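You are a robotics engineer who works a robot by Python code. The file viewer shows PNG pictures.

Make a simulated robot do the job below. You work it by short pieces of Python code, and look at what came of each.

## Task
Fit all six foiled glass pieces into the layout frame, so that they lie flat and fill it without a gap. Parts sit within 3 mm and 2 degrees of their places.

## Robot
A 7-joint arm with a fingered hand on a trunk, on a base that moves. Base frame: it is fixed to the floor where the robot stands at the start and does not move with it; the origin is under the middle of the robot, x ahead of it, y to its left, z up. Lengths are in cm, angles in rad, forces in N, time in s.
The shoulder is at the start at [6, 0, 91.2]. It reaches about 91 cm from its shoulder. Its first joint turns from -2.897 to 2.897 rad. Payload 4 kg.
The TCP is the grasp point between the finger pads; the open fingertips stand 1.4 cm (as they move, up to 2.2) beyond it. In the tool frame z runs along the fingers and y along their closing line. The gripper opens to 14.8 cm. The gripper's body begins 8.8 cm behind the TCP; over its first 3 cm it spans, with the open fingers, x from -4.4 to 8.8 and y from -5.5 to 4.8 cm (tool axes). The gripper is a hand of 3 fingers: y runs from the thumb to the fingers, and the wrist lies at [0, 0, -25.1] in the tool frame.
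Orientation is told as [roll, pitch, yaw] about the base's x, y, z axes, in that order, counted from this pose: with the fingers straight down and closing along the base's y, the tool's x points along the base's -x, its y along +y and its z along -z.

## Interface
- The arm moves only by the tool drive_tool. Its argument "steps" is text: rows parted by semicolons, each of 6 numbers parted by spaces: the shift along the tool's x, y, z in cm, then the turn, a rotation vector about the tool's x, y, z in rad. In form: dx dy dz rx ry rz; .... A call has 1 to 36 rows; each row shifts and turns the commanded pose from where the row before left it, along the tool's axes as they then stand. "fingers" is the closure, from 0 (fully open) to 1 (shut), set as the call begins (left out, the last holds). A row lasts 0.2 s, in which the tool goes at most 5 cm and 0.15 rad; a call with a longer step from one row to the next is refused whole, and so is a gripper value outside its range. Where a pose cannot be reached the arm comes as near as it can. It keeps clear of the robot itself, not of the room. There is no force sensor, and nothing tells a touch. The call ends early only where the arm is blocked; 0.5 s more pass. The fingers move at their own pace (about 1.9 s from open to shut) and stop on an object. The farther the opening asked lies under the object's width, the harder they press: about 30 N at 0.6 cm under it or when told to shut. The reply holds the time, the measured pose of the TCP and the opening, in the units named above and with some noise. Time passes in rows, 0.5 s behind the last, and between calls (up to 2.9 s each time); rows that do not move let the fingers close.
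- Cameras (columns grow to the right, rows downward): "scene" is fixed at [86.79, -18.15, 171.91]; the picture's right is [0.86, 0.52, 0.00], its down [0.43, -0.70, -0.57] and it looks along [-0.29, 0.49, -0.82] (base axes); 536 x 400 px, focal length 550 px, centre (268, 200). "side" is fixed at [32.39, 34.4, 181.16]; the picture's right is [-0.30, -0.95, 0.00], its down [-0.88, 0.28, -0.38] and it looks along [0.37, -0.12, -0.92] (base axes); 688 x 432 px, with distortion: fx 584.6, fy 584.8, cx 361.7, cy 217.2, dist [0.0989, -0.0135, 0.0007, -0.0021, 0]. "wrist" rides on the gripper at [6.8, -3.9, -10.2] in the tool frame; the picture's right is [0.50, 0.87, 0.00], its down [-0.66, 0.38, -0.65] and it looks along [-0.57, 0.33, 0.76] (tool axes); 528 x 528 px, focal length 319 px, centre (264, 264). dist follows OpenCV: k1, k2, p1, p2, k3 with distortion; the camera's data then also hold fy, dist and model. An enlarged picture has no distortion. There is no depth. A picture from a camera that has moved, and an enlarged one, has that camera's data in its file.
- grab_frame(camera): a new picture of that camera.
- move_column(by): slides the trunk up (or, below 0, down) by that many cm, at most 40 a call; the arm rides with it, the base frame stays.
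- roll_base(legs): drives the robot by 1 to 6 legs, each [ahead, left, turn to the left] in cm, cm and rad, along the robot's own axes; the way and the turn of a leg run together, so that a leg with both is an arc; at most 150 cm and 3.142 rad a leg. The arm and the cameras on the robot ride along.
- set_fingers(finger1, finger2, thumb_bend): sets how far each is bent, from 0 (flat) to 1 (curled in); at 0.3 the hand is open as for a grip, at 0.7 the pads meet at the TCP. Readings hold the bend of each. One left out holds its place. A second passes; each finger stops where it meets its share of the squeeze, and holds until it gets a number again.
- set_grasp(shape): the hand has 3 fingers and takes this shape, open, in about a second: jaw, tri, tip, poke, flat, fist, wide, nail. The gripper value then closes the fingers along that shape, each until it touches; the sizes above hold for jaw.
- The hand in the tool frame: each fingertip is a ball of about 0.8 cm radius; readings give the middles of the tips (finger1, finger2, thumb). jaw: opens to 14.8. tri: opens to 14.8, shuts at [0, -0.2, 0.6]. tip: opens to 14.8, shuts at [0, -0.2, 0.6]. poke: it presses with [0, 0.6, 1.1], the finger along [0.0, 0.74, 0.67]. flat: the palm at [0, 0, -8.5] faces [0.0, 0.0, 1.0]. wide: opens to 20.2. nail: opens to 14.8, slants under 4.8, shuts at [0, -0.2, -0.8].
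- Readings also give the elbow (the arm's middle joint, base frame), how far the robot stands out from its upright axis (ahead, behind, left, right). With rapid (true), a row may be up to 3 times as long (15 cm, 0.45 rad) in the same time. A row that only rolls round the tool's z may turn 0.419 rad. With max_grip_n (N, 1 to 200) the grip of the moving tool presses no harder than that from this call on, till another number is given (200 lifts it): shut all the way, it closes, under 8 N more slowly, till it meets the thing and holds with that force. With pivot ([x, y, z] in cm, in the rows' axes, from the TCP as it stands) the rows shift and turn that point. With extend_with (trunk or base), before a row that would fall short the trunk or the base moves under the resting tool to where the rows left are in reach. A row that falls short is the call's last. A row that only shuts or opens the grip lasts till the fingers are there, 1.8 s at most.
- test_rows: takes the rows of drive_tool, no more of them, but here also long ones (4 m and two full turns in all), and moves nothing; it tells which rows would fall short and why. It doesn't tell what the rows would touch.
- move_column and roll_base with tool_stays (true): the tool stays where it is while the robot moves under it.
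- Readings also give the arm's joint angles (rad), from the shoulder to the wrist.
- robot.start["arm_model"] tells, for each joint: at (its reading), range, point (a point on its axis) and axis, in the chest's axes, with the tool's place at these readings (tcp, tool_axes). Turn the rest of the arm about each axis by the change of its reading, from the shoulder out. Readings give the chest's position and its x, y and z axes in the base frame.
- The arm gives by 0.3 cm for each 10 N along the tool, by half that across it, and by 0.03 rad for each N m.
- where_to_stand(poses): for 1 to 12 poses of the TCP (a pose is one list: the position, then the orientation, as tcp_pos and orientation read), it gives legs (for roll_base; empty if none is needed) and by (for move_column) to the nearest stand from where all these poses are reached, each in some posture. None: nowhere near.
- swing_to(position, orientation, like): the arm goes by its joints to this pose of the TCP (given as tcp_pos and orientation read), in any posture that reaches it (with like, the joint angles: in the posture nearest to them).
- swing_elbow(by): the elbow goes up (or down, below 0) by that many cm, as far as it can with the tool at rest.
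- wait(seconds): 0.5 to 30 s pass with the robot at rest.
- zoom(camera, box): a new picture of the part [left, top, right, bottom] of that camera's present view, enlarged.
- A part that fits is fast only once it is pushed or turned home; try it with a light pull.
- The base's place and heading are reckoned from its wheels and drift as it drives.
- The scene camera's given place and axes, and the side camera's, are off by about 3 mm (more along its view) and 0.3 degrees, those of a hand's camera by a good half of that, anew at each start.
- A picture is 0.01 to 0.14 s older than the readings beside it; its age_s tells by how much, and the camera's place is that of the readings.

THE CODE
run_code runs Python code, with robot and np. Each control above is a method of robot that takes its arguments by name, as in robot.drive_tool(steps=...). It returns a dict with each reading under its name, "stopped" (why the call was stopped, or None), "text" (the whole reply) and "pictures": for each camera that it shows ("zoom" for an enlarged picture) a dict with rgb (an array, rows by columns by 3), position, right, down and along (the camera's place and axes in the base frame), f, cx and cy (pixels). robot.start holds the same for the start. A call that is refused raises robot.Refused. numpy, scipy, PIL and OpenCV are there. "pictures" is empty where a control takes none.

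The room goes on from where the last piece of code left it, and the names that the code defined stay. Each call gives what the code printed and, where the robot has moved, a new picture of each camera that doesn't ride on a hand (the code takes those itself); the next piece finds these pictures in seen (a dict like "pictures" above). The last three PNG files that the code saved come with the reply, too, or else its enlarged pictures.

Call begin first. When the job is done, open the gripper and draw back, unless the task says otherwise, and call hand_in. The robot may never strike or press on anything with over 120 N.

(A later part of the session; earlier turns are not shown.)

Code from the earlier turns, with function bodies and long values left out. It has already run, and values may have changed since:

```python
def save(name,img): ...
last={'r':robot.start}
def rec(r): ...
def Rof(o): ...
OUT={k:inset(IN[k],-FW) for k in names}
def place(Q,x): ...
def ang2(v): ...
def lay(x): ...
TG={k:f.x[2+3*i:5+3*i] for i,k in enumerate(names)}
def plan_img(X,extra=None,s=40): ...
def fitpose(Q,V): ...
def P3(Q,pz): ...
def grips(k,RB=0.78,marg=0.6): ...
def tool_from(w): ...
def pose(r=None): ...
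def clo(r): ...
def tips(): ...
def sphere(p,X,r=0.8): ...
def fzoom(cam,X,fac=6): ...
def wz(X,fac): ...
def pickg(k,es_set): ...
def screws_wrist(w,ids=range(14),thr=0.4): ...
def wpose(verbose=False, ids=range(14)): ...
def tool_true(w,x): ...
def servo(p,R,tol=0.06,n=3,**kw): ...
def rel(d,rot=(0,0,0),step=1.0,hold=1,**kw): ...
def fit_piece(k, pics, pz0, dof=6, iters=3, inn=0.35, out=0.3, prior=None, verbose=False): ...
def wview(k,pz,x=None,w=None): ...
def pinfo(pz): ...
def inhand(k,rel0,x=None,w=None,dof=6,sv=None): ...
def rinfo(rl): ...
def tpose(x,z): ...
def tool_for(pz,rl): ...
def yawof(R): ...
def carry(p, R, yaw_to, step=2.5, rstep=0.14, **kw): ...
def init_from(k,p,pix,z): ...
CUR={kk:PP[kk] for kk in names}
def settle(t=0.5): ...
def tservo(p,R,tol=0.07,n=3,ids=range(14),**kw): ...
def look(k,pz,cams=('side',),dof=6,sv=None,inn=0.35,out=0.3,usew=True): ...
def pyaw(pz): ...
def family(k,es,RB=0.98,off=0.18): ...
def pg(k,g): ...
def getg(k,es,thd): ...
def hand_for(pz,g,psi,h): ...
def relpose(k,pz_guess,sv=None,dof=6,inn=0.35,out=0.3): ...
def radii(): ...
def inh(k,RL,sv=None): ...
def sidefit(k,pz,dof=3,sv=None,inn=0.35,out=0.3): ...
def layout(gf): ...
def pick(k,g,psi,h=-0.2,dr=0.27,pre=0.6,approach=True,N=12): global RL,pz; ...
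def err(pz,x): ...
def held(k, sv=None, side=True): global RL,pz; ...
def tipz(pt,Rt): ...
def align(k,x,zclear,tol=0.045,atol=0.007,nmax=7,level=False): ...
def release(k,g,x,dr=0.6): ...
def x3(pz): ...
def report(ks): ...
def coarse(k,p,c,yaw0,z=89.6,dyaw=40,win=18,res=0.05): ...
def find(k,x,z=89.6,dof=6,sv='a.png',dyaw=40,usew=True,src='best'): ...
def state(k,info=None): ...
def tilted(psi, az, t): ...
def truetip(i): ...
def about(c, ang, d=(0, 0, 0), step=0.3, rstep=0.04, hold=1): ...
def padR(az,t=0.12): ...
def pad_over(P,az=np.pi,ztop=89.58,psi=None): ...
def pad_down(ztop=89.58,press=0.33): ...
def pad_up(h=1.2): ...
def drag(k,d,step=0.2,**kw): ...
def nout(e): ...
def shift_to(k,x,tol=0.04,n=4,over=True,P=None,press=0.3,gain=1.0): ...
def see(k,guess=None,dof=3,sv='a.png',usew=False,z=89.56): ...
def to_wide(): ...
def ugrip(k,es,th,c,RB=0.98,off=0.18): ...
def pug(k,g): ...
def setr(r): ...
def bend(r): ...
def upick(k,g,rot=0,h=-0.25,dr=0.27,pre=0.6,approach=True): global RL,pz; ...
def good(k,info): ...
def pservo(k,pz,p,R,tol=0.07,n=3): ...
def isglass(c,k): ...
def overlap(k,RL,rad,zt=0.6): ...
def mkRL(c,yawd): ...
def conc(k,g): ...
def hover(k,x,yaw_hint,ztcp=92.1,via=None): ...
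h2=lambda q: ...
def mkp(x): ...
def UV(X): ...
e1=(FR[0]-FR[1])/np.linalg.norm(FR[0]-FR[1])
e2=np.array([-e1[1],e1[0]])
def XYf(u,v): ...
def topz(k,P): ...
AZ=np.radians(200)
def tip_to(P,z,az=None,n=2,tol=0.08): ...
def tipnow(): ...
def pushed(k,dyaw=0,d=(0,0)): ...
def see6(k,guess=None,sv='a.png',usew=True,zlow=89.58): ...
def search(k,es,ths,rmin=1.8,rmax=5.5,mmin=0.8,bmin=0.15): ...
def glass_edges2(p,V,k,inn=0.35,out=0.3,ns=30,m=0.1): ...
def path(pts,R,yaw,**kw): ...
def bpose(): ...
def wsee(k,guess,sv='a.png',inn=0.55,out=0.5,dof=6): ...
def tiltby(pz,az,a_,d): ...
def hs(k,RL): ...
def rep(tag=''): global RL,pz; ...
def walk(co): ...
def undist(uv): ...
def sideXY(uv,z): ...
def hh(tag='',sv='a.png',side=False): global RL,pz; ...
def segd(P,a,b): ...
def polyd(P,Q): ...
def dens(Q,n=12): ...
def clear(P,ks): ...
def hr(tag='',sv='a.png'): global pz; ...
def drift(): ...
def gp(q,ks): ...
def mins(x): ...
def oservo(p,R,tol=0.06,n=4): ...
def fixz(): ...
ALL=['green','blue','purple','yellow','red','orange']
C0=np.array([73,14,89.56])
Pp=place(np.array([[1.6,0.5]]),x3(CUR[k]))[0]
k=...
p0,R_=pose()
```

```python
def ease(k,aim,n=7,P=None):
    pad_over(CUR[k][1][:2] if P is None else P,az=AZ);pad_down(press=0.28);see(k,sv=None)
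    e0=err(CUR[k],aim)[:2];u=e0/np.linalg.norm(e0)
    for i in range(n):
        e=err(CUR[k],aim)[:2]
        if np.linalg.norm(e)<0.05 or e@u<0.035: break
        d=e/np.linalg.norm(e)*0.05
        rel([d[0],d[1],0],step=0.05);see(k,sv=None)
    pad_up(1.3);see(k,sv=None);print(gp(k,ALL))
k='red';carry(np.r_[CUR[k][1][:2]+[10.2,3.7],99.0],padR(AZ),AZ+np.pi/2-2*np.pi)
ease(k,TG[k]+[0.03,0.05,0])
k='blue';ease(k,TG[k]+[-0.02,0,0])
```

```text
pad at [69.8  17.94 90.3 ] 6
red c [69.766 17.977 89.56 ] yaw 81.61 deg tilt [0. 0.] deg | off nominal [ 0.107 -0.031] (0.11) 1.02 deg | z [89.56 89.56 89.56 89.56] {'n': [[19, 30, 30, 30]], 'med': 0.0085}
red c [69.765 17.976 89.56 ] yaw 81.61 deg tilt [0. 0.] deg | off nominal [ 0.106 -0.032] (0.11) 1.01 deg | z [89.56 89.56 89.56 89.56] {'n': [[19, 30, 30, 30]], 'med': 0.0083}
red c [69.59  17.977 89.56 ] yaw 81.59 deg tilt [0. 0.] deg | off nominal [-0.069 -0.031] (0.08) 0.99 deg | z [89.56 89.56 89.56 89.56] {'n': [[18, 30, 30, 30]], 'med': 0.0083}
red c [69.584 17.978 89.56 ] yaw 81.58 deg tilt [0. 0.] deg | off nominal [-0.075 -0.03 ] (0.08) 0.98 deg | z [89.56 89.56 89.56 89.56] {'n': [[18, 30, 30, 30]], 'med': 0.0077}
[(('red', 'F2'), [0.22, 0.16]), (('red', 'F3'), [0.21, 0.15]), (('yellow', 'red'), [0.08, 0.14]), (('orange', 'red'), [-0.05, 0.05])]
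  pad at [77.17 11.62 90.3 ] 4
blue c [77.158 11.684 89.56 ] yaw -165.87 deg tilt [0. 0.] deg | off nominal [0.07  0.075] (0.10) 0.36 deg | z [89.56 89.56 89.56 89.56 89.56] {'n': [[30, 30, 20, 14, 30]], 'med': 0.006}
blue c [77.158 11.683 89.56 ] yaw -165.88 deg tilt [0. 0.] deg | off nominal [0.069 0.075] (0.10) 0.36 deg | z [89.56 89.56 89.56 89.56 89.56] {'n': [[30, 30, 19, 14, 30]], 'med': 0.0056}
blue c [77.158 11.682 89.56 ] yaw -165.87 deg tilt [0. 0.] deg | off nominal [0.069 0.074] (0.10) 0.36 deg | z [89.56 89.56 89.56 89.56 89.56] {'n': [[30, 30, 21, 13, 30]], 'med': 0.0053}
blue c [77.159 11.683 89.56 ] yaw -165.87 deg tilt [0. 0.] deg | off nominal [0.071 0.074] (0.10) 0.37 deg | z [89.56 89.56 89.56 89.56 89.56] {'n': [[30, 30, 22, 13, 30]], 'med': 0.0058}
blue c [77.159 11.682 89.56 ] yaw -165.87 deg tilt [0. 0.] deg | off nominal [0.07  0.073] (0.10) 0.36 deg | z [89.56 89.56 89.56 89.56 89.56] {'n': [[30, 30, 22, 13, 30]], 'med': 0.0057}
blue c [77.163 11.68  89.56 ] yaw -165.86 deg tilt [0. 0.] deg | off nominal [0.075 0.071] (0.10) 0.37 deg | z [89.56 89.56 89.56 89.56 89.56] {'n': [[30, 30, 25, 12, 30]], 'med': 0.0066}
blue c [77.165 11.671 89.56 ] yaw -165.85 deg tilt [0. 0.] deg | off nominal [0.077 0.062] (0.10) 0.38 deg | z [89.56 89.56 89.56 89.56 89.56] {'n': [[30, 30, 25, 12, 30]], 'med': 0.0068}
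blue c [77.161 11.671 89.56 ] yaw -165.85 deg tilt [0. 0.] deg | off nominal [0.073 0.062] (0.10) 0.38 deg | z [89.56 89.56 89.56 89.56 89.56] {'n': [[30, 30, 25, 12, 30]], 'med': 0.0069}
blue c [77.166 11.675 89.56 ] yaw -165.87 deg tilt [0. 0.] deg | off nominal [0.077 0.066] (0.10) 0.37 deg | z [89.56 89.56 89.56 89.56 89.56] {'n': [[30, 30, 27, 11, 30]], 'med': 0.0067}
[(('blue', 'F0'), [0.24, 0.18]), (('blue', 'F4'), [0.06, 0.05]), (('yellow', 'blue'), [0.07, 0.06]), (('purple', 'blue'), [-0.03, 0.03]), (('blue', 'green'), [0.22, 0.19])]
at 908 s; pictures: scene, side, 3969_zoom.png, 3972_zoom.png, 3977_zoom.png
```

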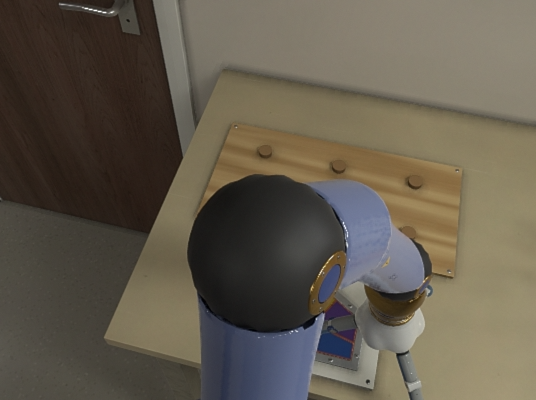

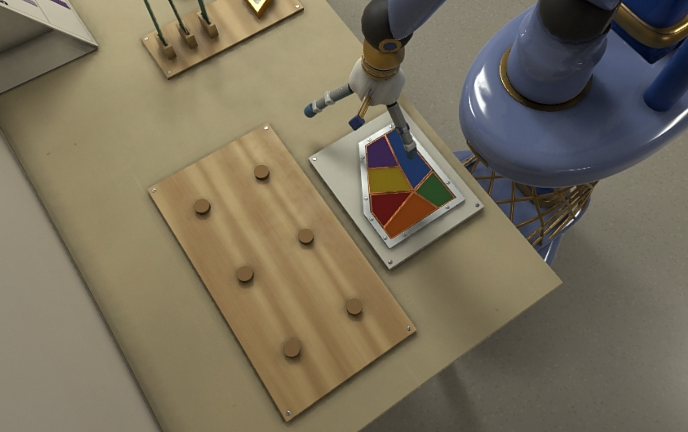

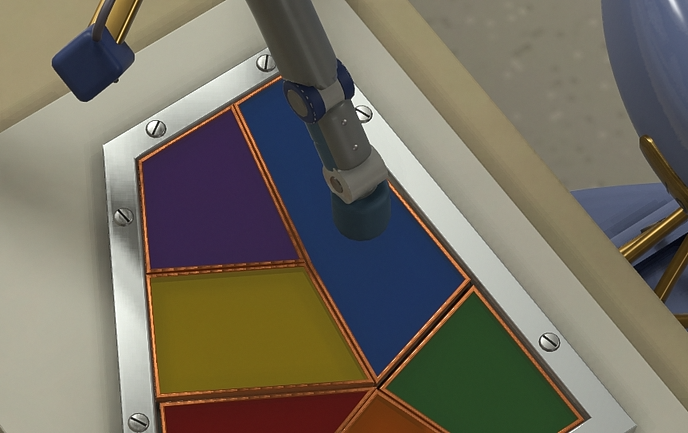

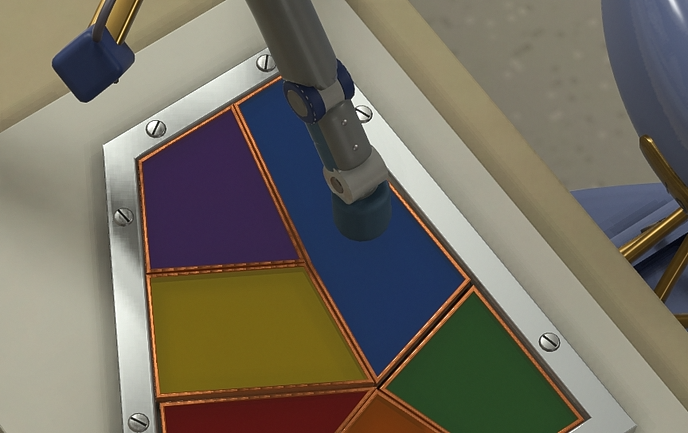

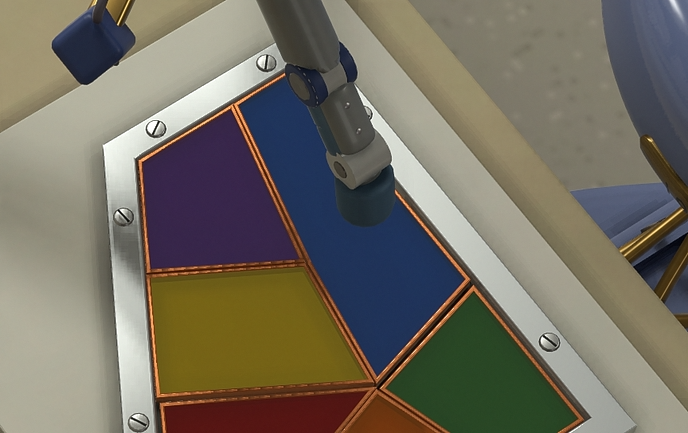

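```python
rel([0,2.0,8.0],step=1.5)
rec(robot.set_grasp(shape='jaw'))
out={}
for pos,yw in (([81.5,22.0,101.0],0.3),([77.0,26.0,101.0],3.3-2*np.pi+0.5)):
    pass
def aimview(X,yw,z):
    R_=Rof([0,0,yw]);cam=R_@np.array([6.8,-3.9,-10.2]);al=R_@np.array([-0.57,0.33,0.76])
    t=(z+cam[2]-89.56)/-al[2];return np.r_[np.array(X[:2])-(cam+al*t)[:2],z],R_
yw=-2.2
p_,R_=aimview([73.5,14.0],yw,99.0);print(p_)
carry(p_,R_,yw,fingers=0.0);settle()
w,x,n=wpose();print('screws',n);save('a.png',w['rgb'])
for q in ALL:
    pics=[fzoom('side',CUR[q][1],5),wview(q,CUR[q],x,w)]
    pz6,Es,info=fit_piece(q,pics,CUR[q],dof=6);e=err(pz6,TG[q])
    print(q,'off',(-e[:2]).round(2),'%.2f deg'%np.degrees(-e[2]),'corner z',P3(OUT[q],pz6)[:,2].round(2),info)
```

```text
[74.425 23.135 99.   ]
screws 13
green off [-0.1   0.01] -0.04 deg corner z [89.6  89.57 89.61 89.63] {'n': [[30, 30, 30, 30], [30, 30, 30, 30]], 'med': 0.0041}
blue off [0.08 0.04] 0.26 deg corner z [89.57 89.59 89.61 89.62 89.59] {'n': [[30, 1, 19, 30, 30], [30, 30, 30, 30, 30]], 'med': 0.0058}
purple off [0.08 0.04] -0.17 deg corner z [89.57 89.57 89.58 89.57] {'n': [[30, 11, 0, 6], [30, 30, 30, 30]], 'med': 0.0025}
yellow off [0.1  0.03] 0.31 deg corner z [89.52 89.52 89.57 89.58] {'n': [[29, 4, 4, 28], [30, 30, 30, 30]], 'med': 0.0053}
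red off [-0.06 -0.03] 0.88 deg corner z [89.65 89.61 89.58 89.62] {'n': [[30, 30, 30, 30], [30, 30, 30, 30]], 'med': 0.0067}
orange off [-0.05  0.02] 0.32 deg corner z [89.59 89.55 89.53 89.55] {'n': [[30, 30, 30, 30], [30, 30, 30, 30]], 'med': 0.0072}
at 914 s; pictures: scene, side, a.png
```

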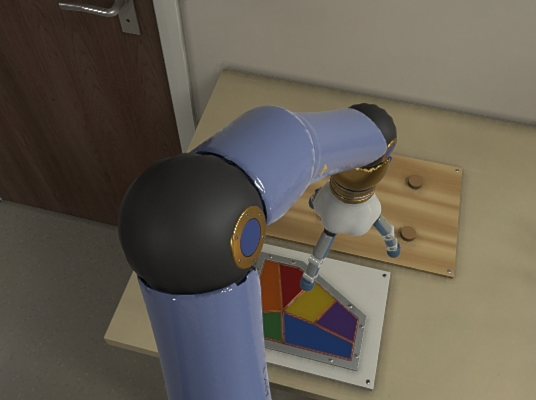

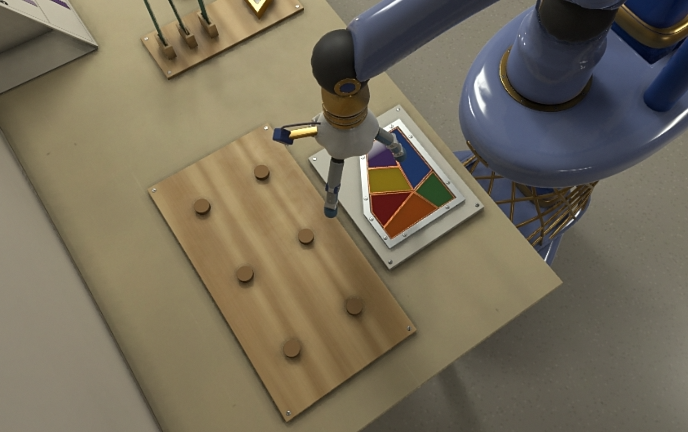

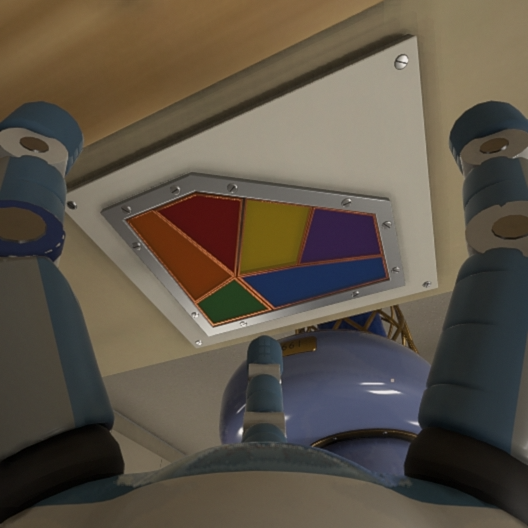

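```python
p0,R_=pose()
carry(np.array([88,28,114.]),R_,-2.2,fingers=0.0);settle(3.0)
for q in ALL: see(q,sv=None)
print(last['r']['width'],pose()[0])
save('a.png',fzoom('side',C0,3.6)['rgb'])
save('b.png',np.hstack([robot.start['pictures']['side']['rgb'],robot.grab_frame(camera='side')['pictures']['side']['rgb']]))
```

```text
green c [69.628  9.414 89.56 ] yaw 152.58 deg tilt [0. 0.] deg | off nominal [-0.098  0.009] (0.10) -0.02 deg | z [89.56 89.56 89.56 89.56] {'n': [[30, 30, 30, 30]], 'med': 0.0082}
blue c [77.191 11.672 89.56 ] yaw -165.92 deg tilt [0. 0.] deg | off nominal [0.103 0.064] (0.12) 0.32 deg | z [89.56 89.56 89.56 89.56 89.56] {'n': [[30, 30, 30, 30, 30]], 'med': 0.0105}
purple c [79.292 16.014 89.56 ] yaw -130.25 deg tilt [0. 0.] deg | off nominal [0.074 0.032] (0.08) -0.18 deg | z [89.56 89.56 89.56 89.56] {'n': [[30, 11, 4, 30]], 'med': 0.0032}
yellow c [74.108 16.467 89.56 ] yaw 104.99 deg tilt [0. 0.] deg | off nominal [0.147 0.035] (0.15) -0.07 deg | z [89.56 89.56 89.56 89.56] {'n': [[30, 2, 26, 25]], 'med': 0.0105}
red c [69.581 17.975 89.56 ] yaw 81.42 deg tilt [0. 0.] deg | off nominal [-0.078 -0.033] (0.08) 0.83 deg | z [89.56 89.56 89.56 89.56] {'n': [[30, 30, 30, 30]], 'med': 0.0073}
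orange c [66.803 15.025 89.56 ] yaw -88.34 deg tilt [0. 0.] deg | off nominal [-0.061  0.027] (0.07) 0.42 deg | z [89.56 89.56 89.56 89.56] {'n': [[30, 30, 30, 30]], 'med': 0.008}
14.8 [ 87.982  27.985 113.934]
at 920 s; pictures: scene, side, a.png, b.png
```

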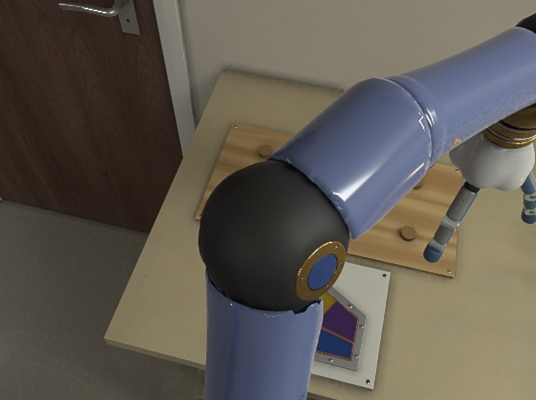

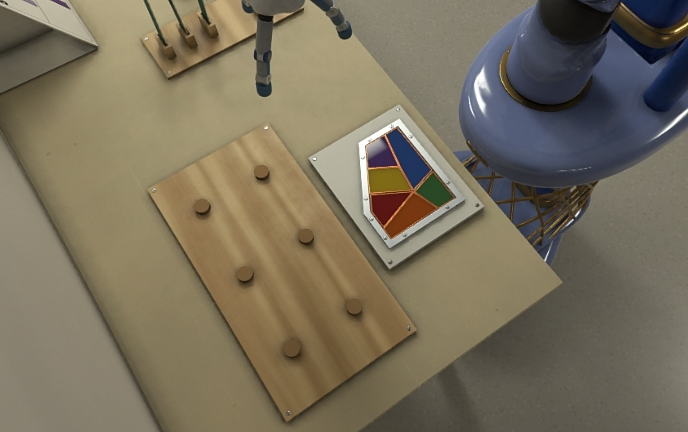

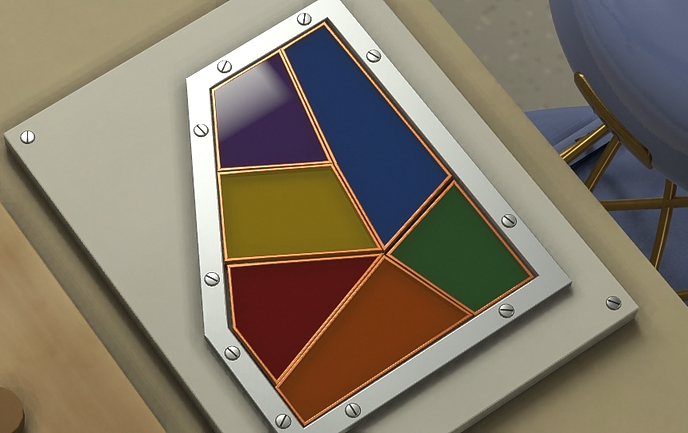

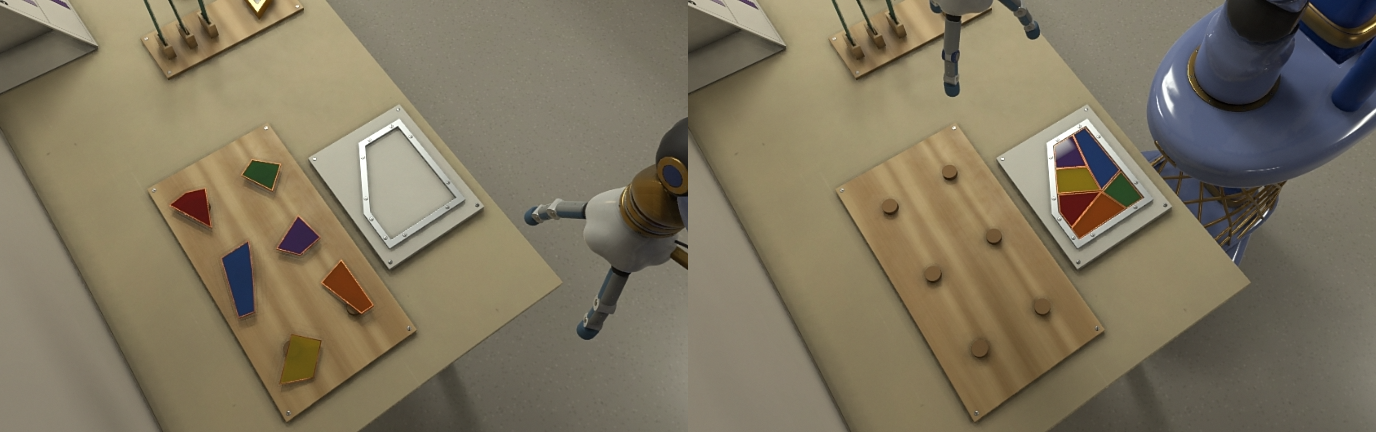

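Request:
hand_in()

```text
Handed in.
```

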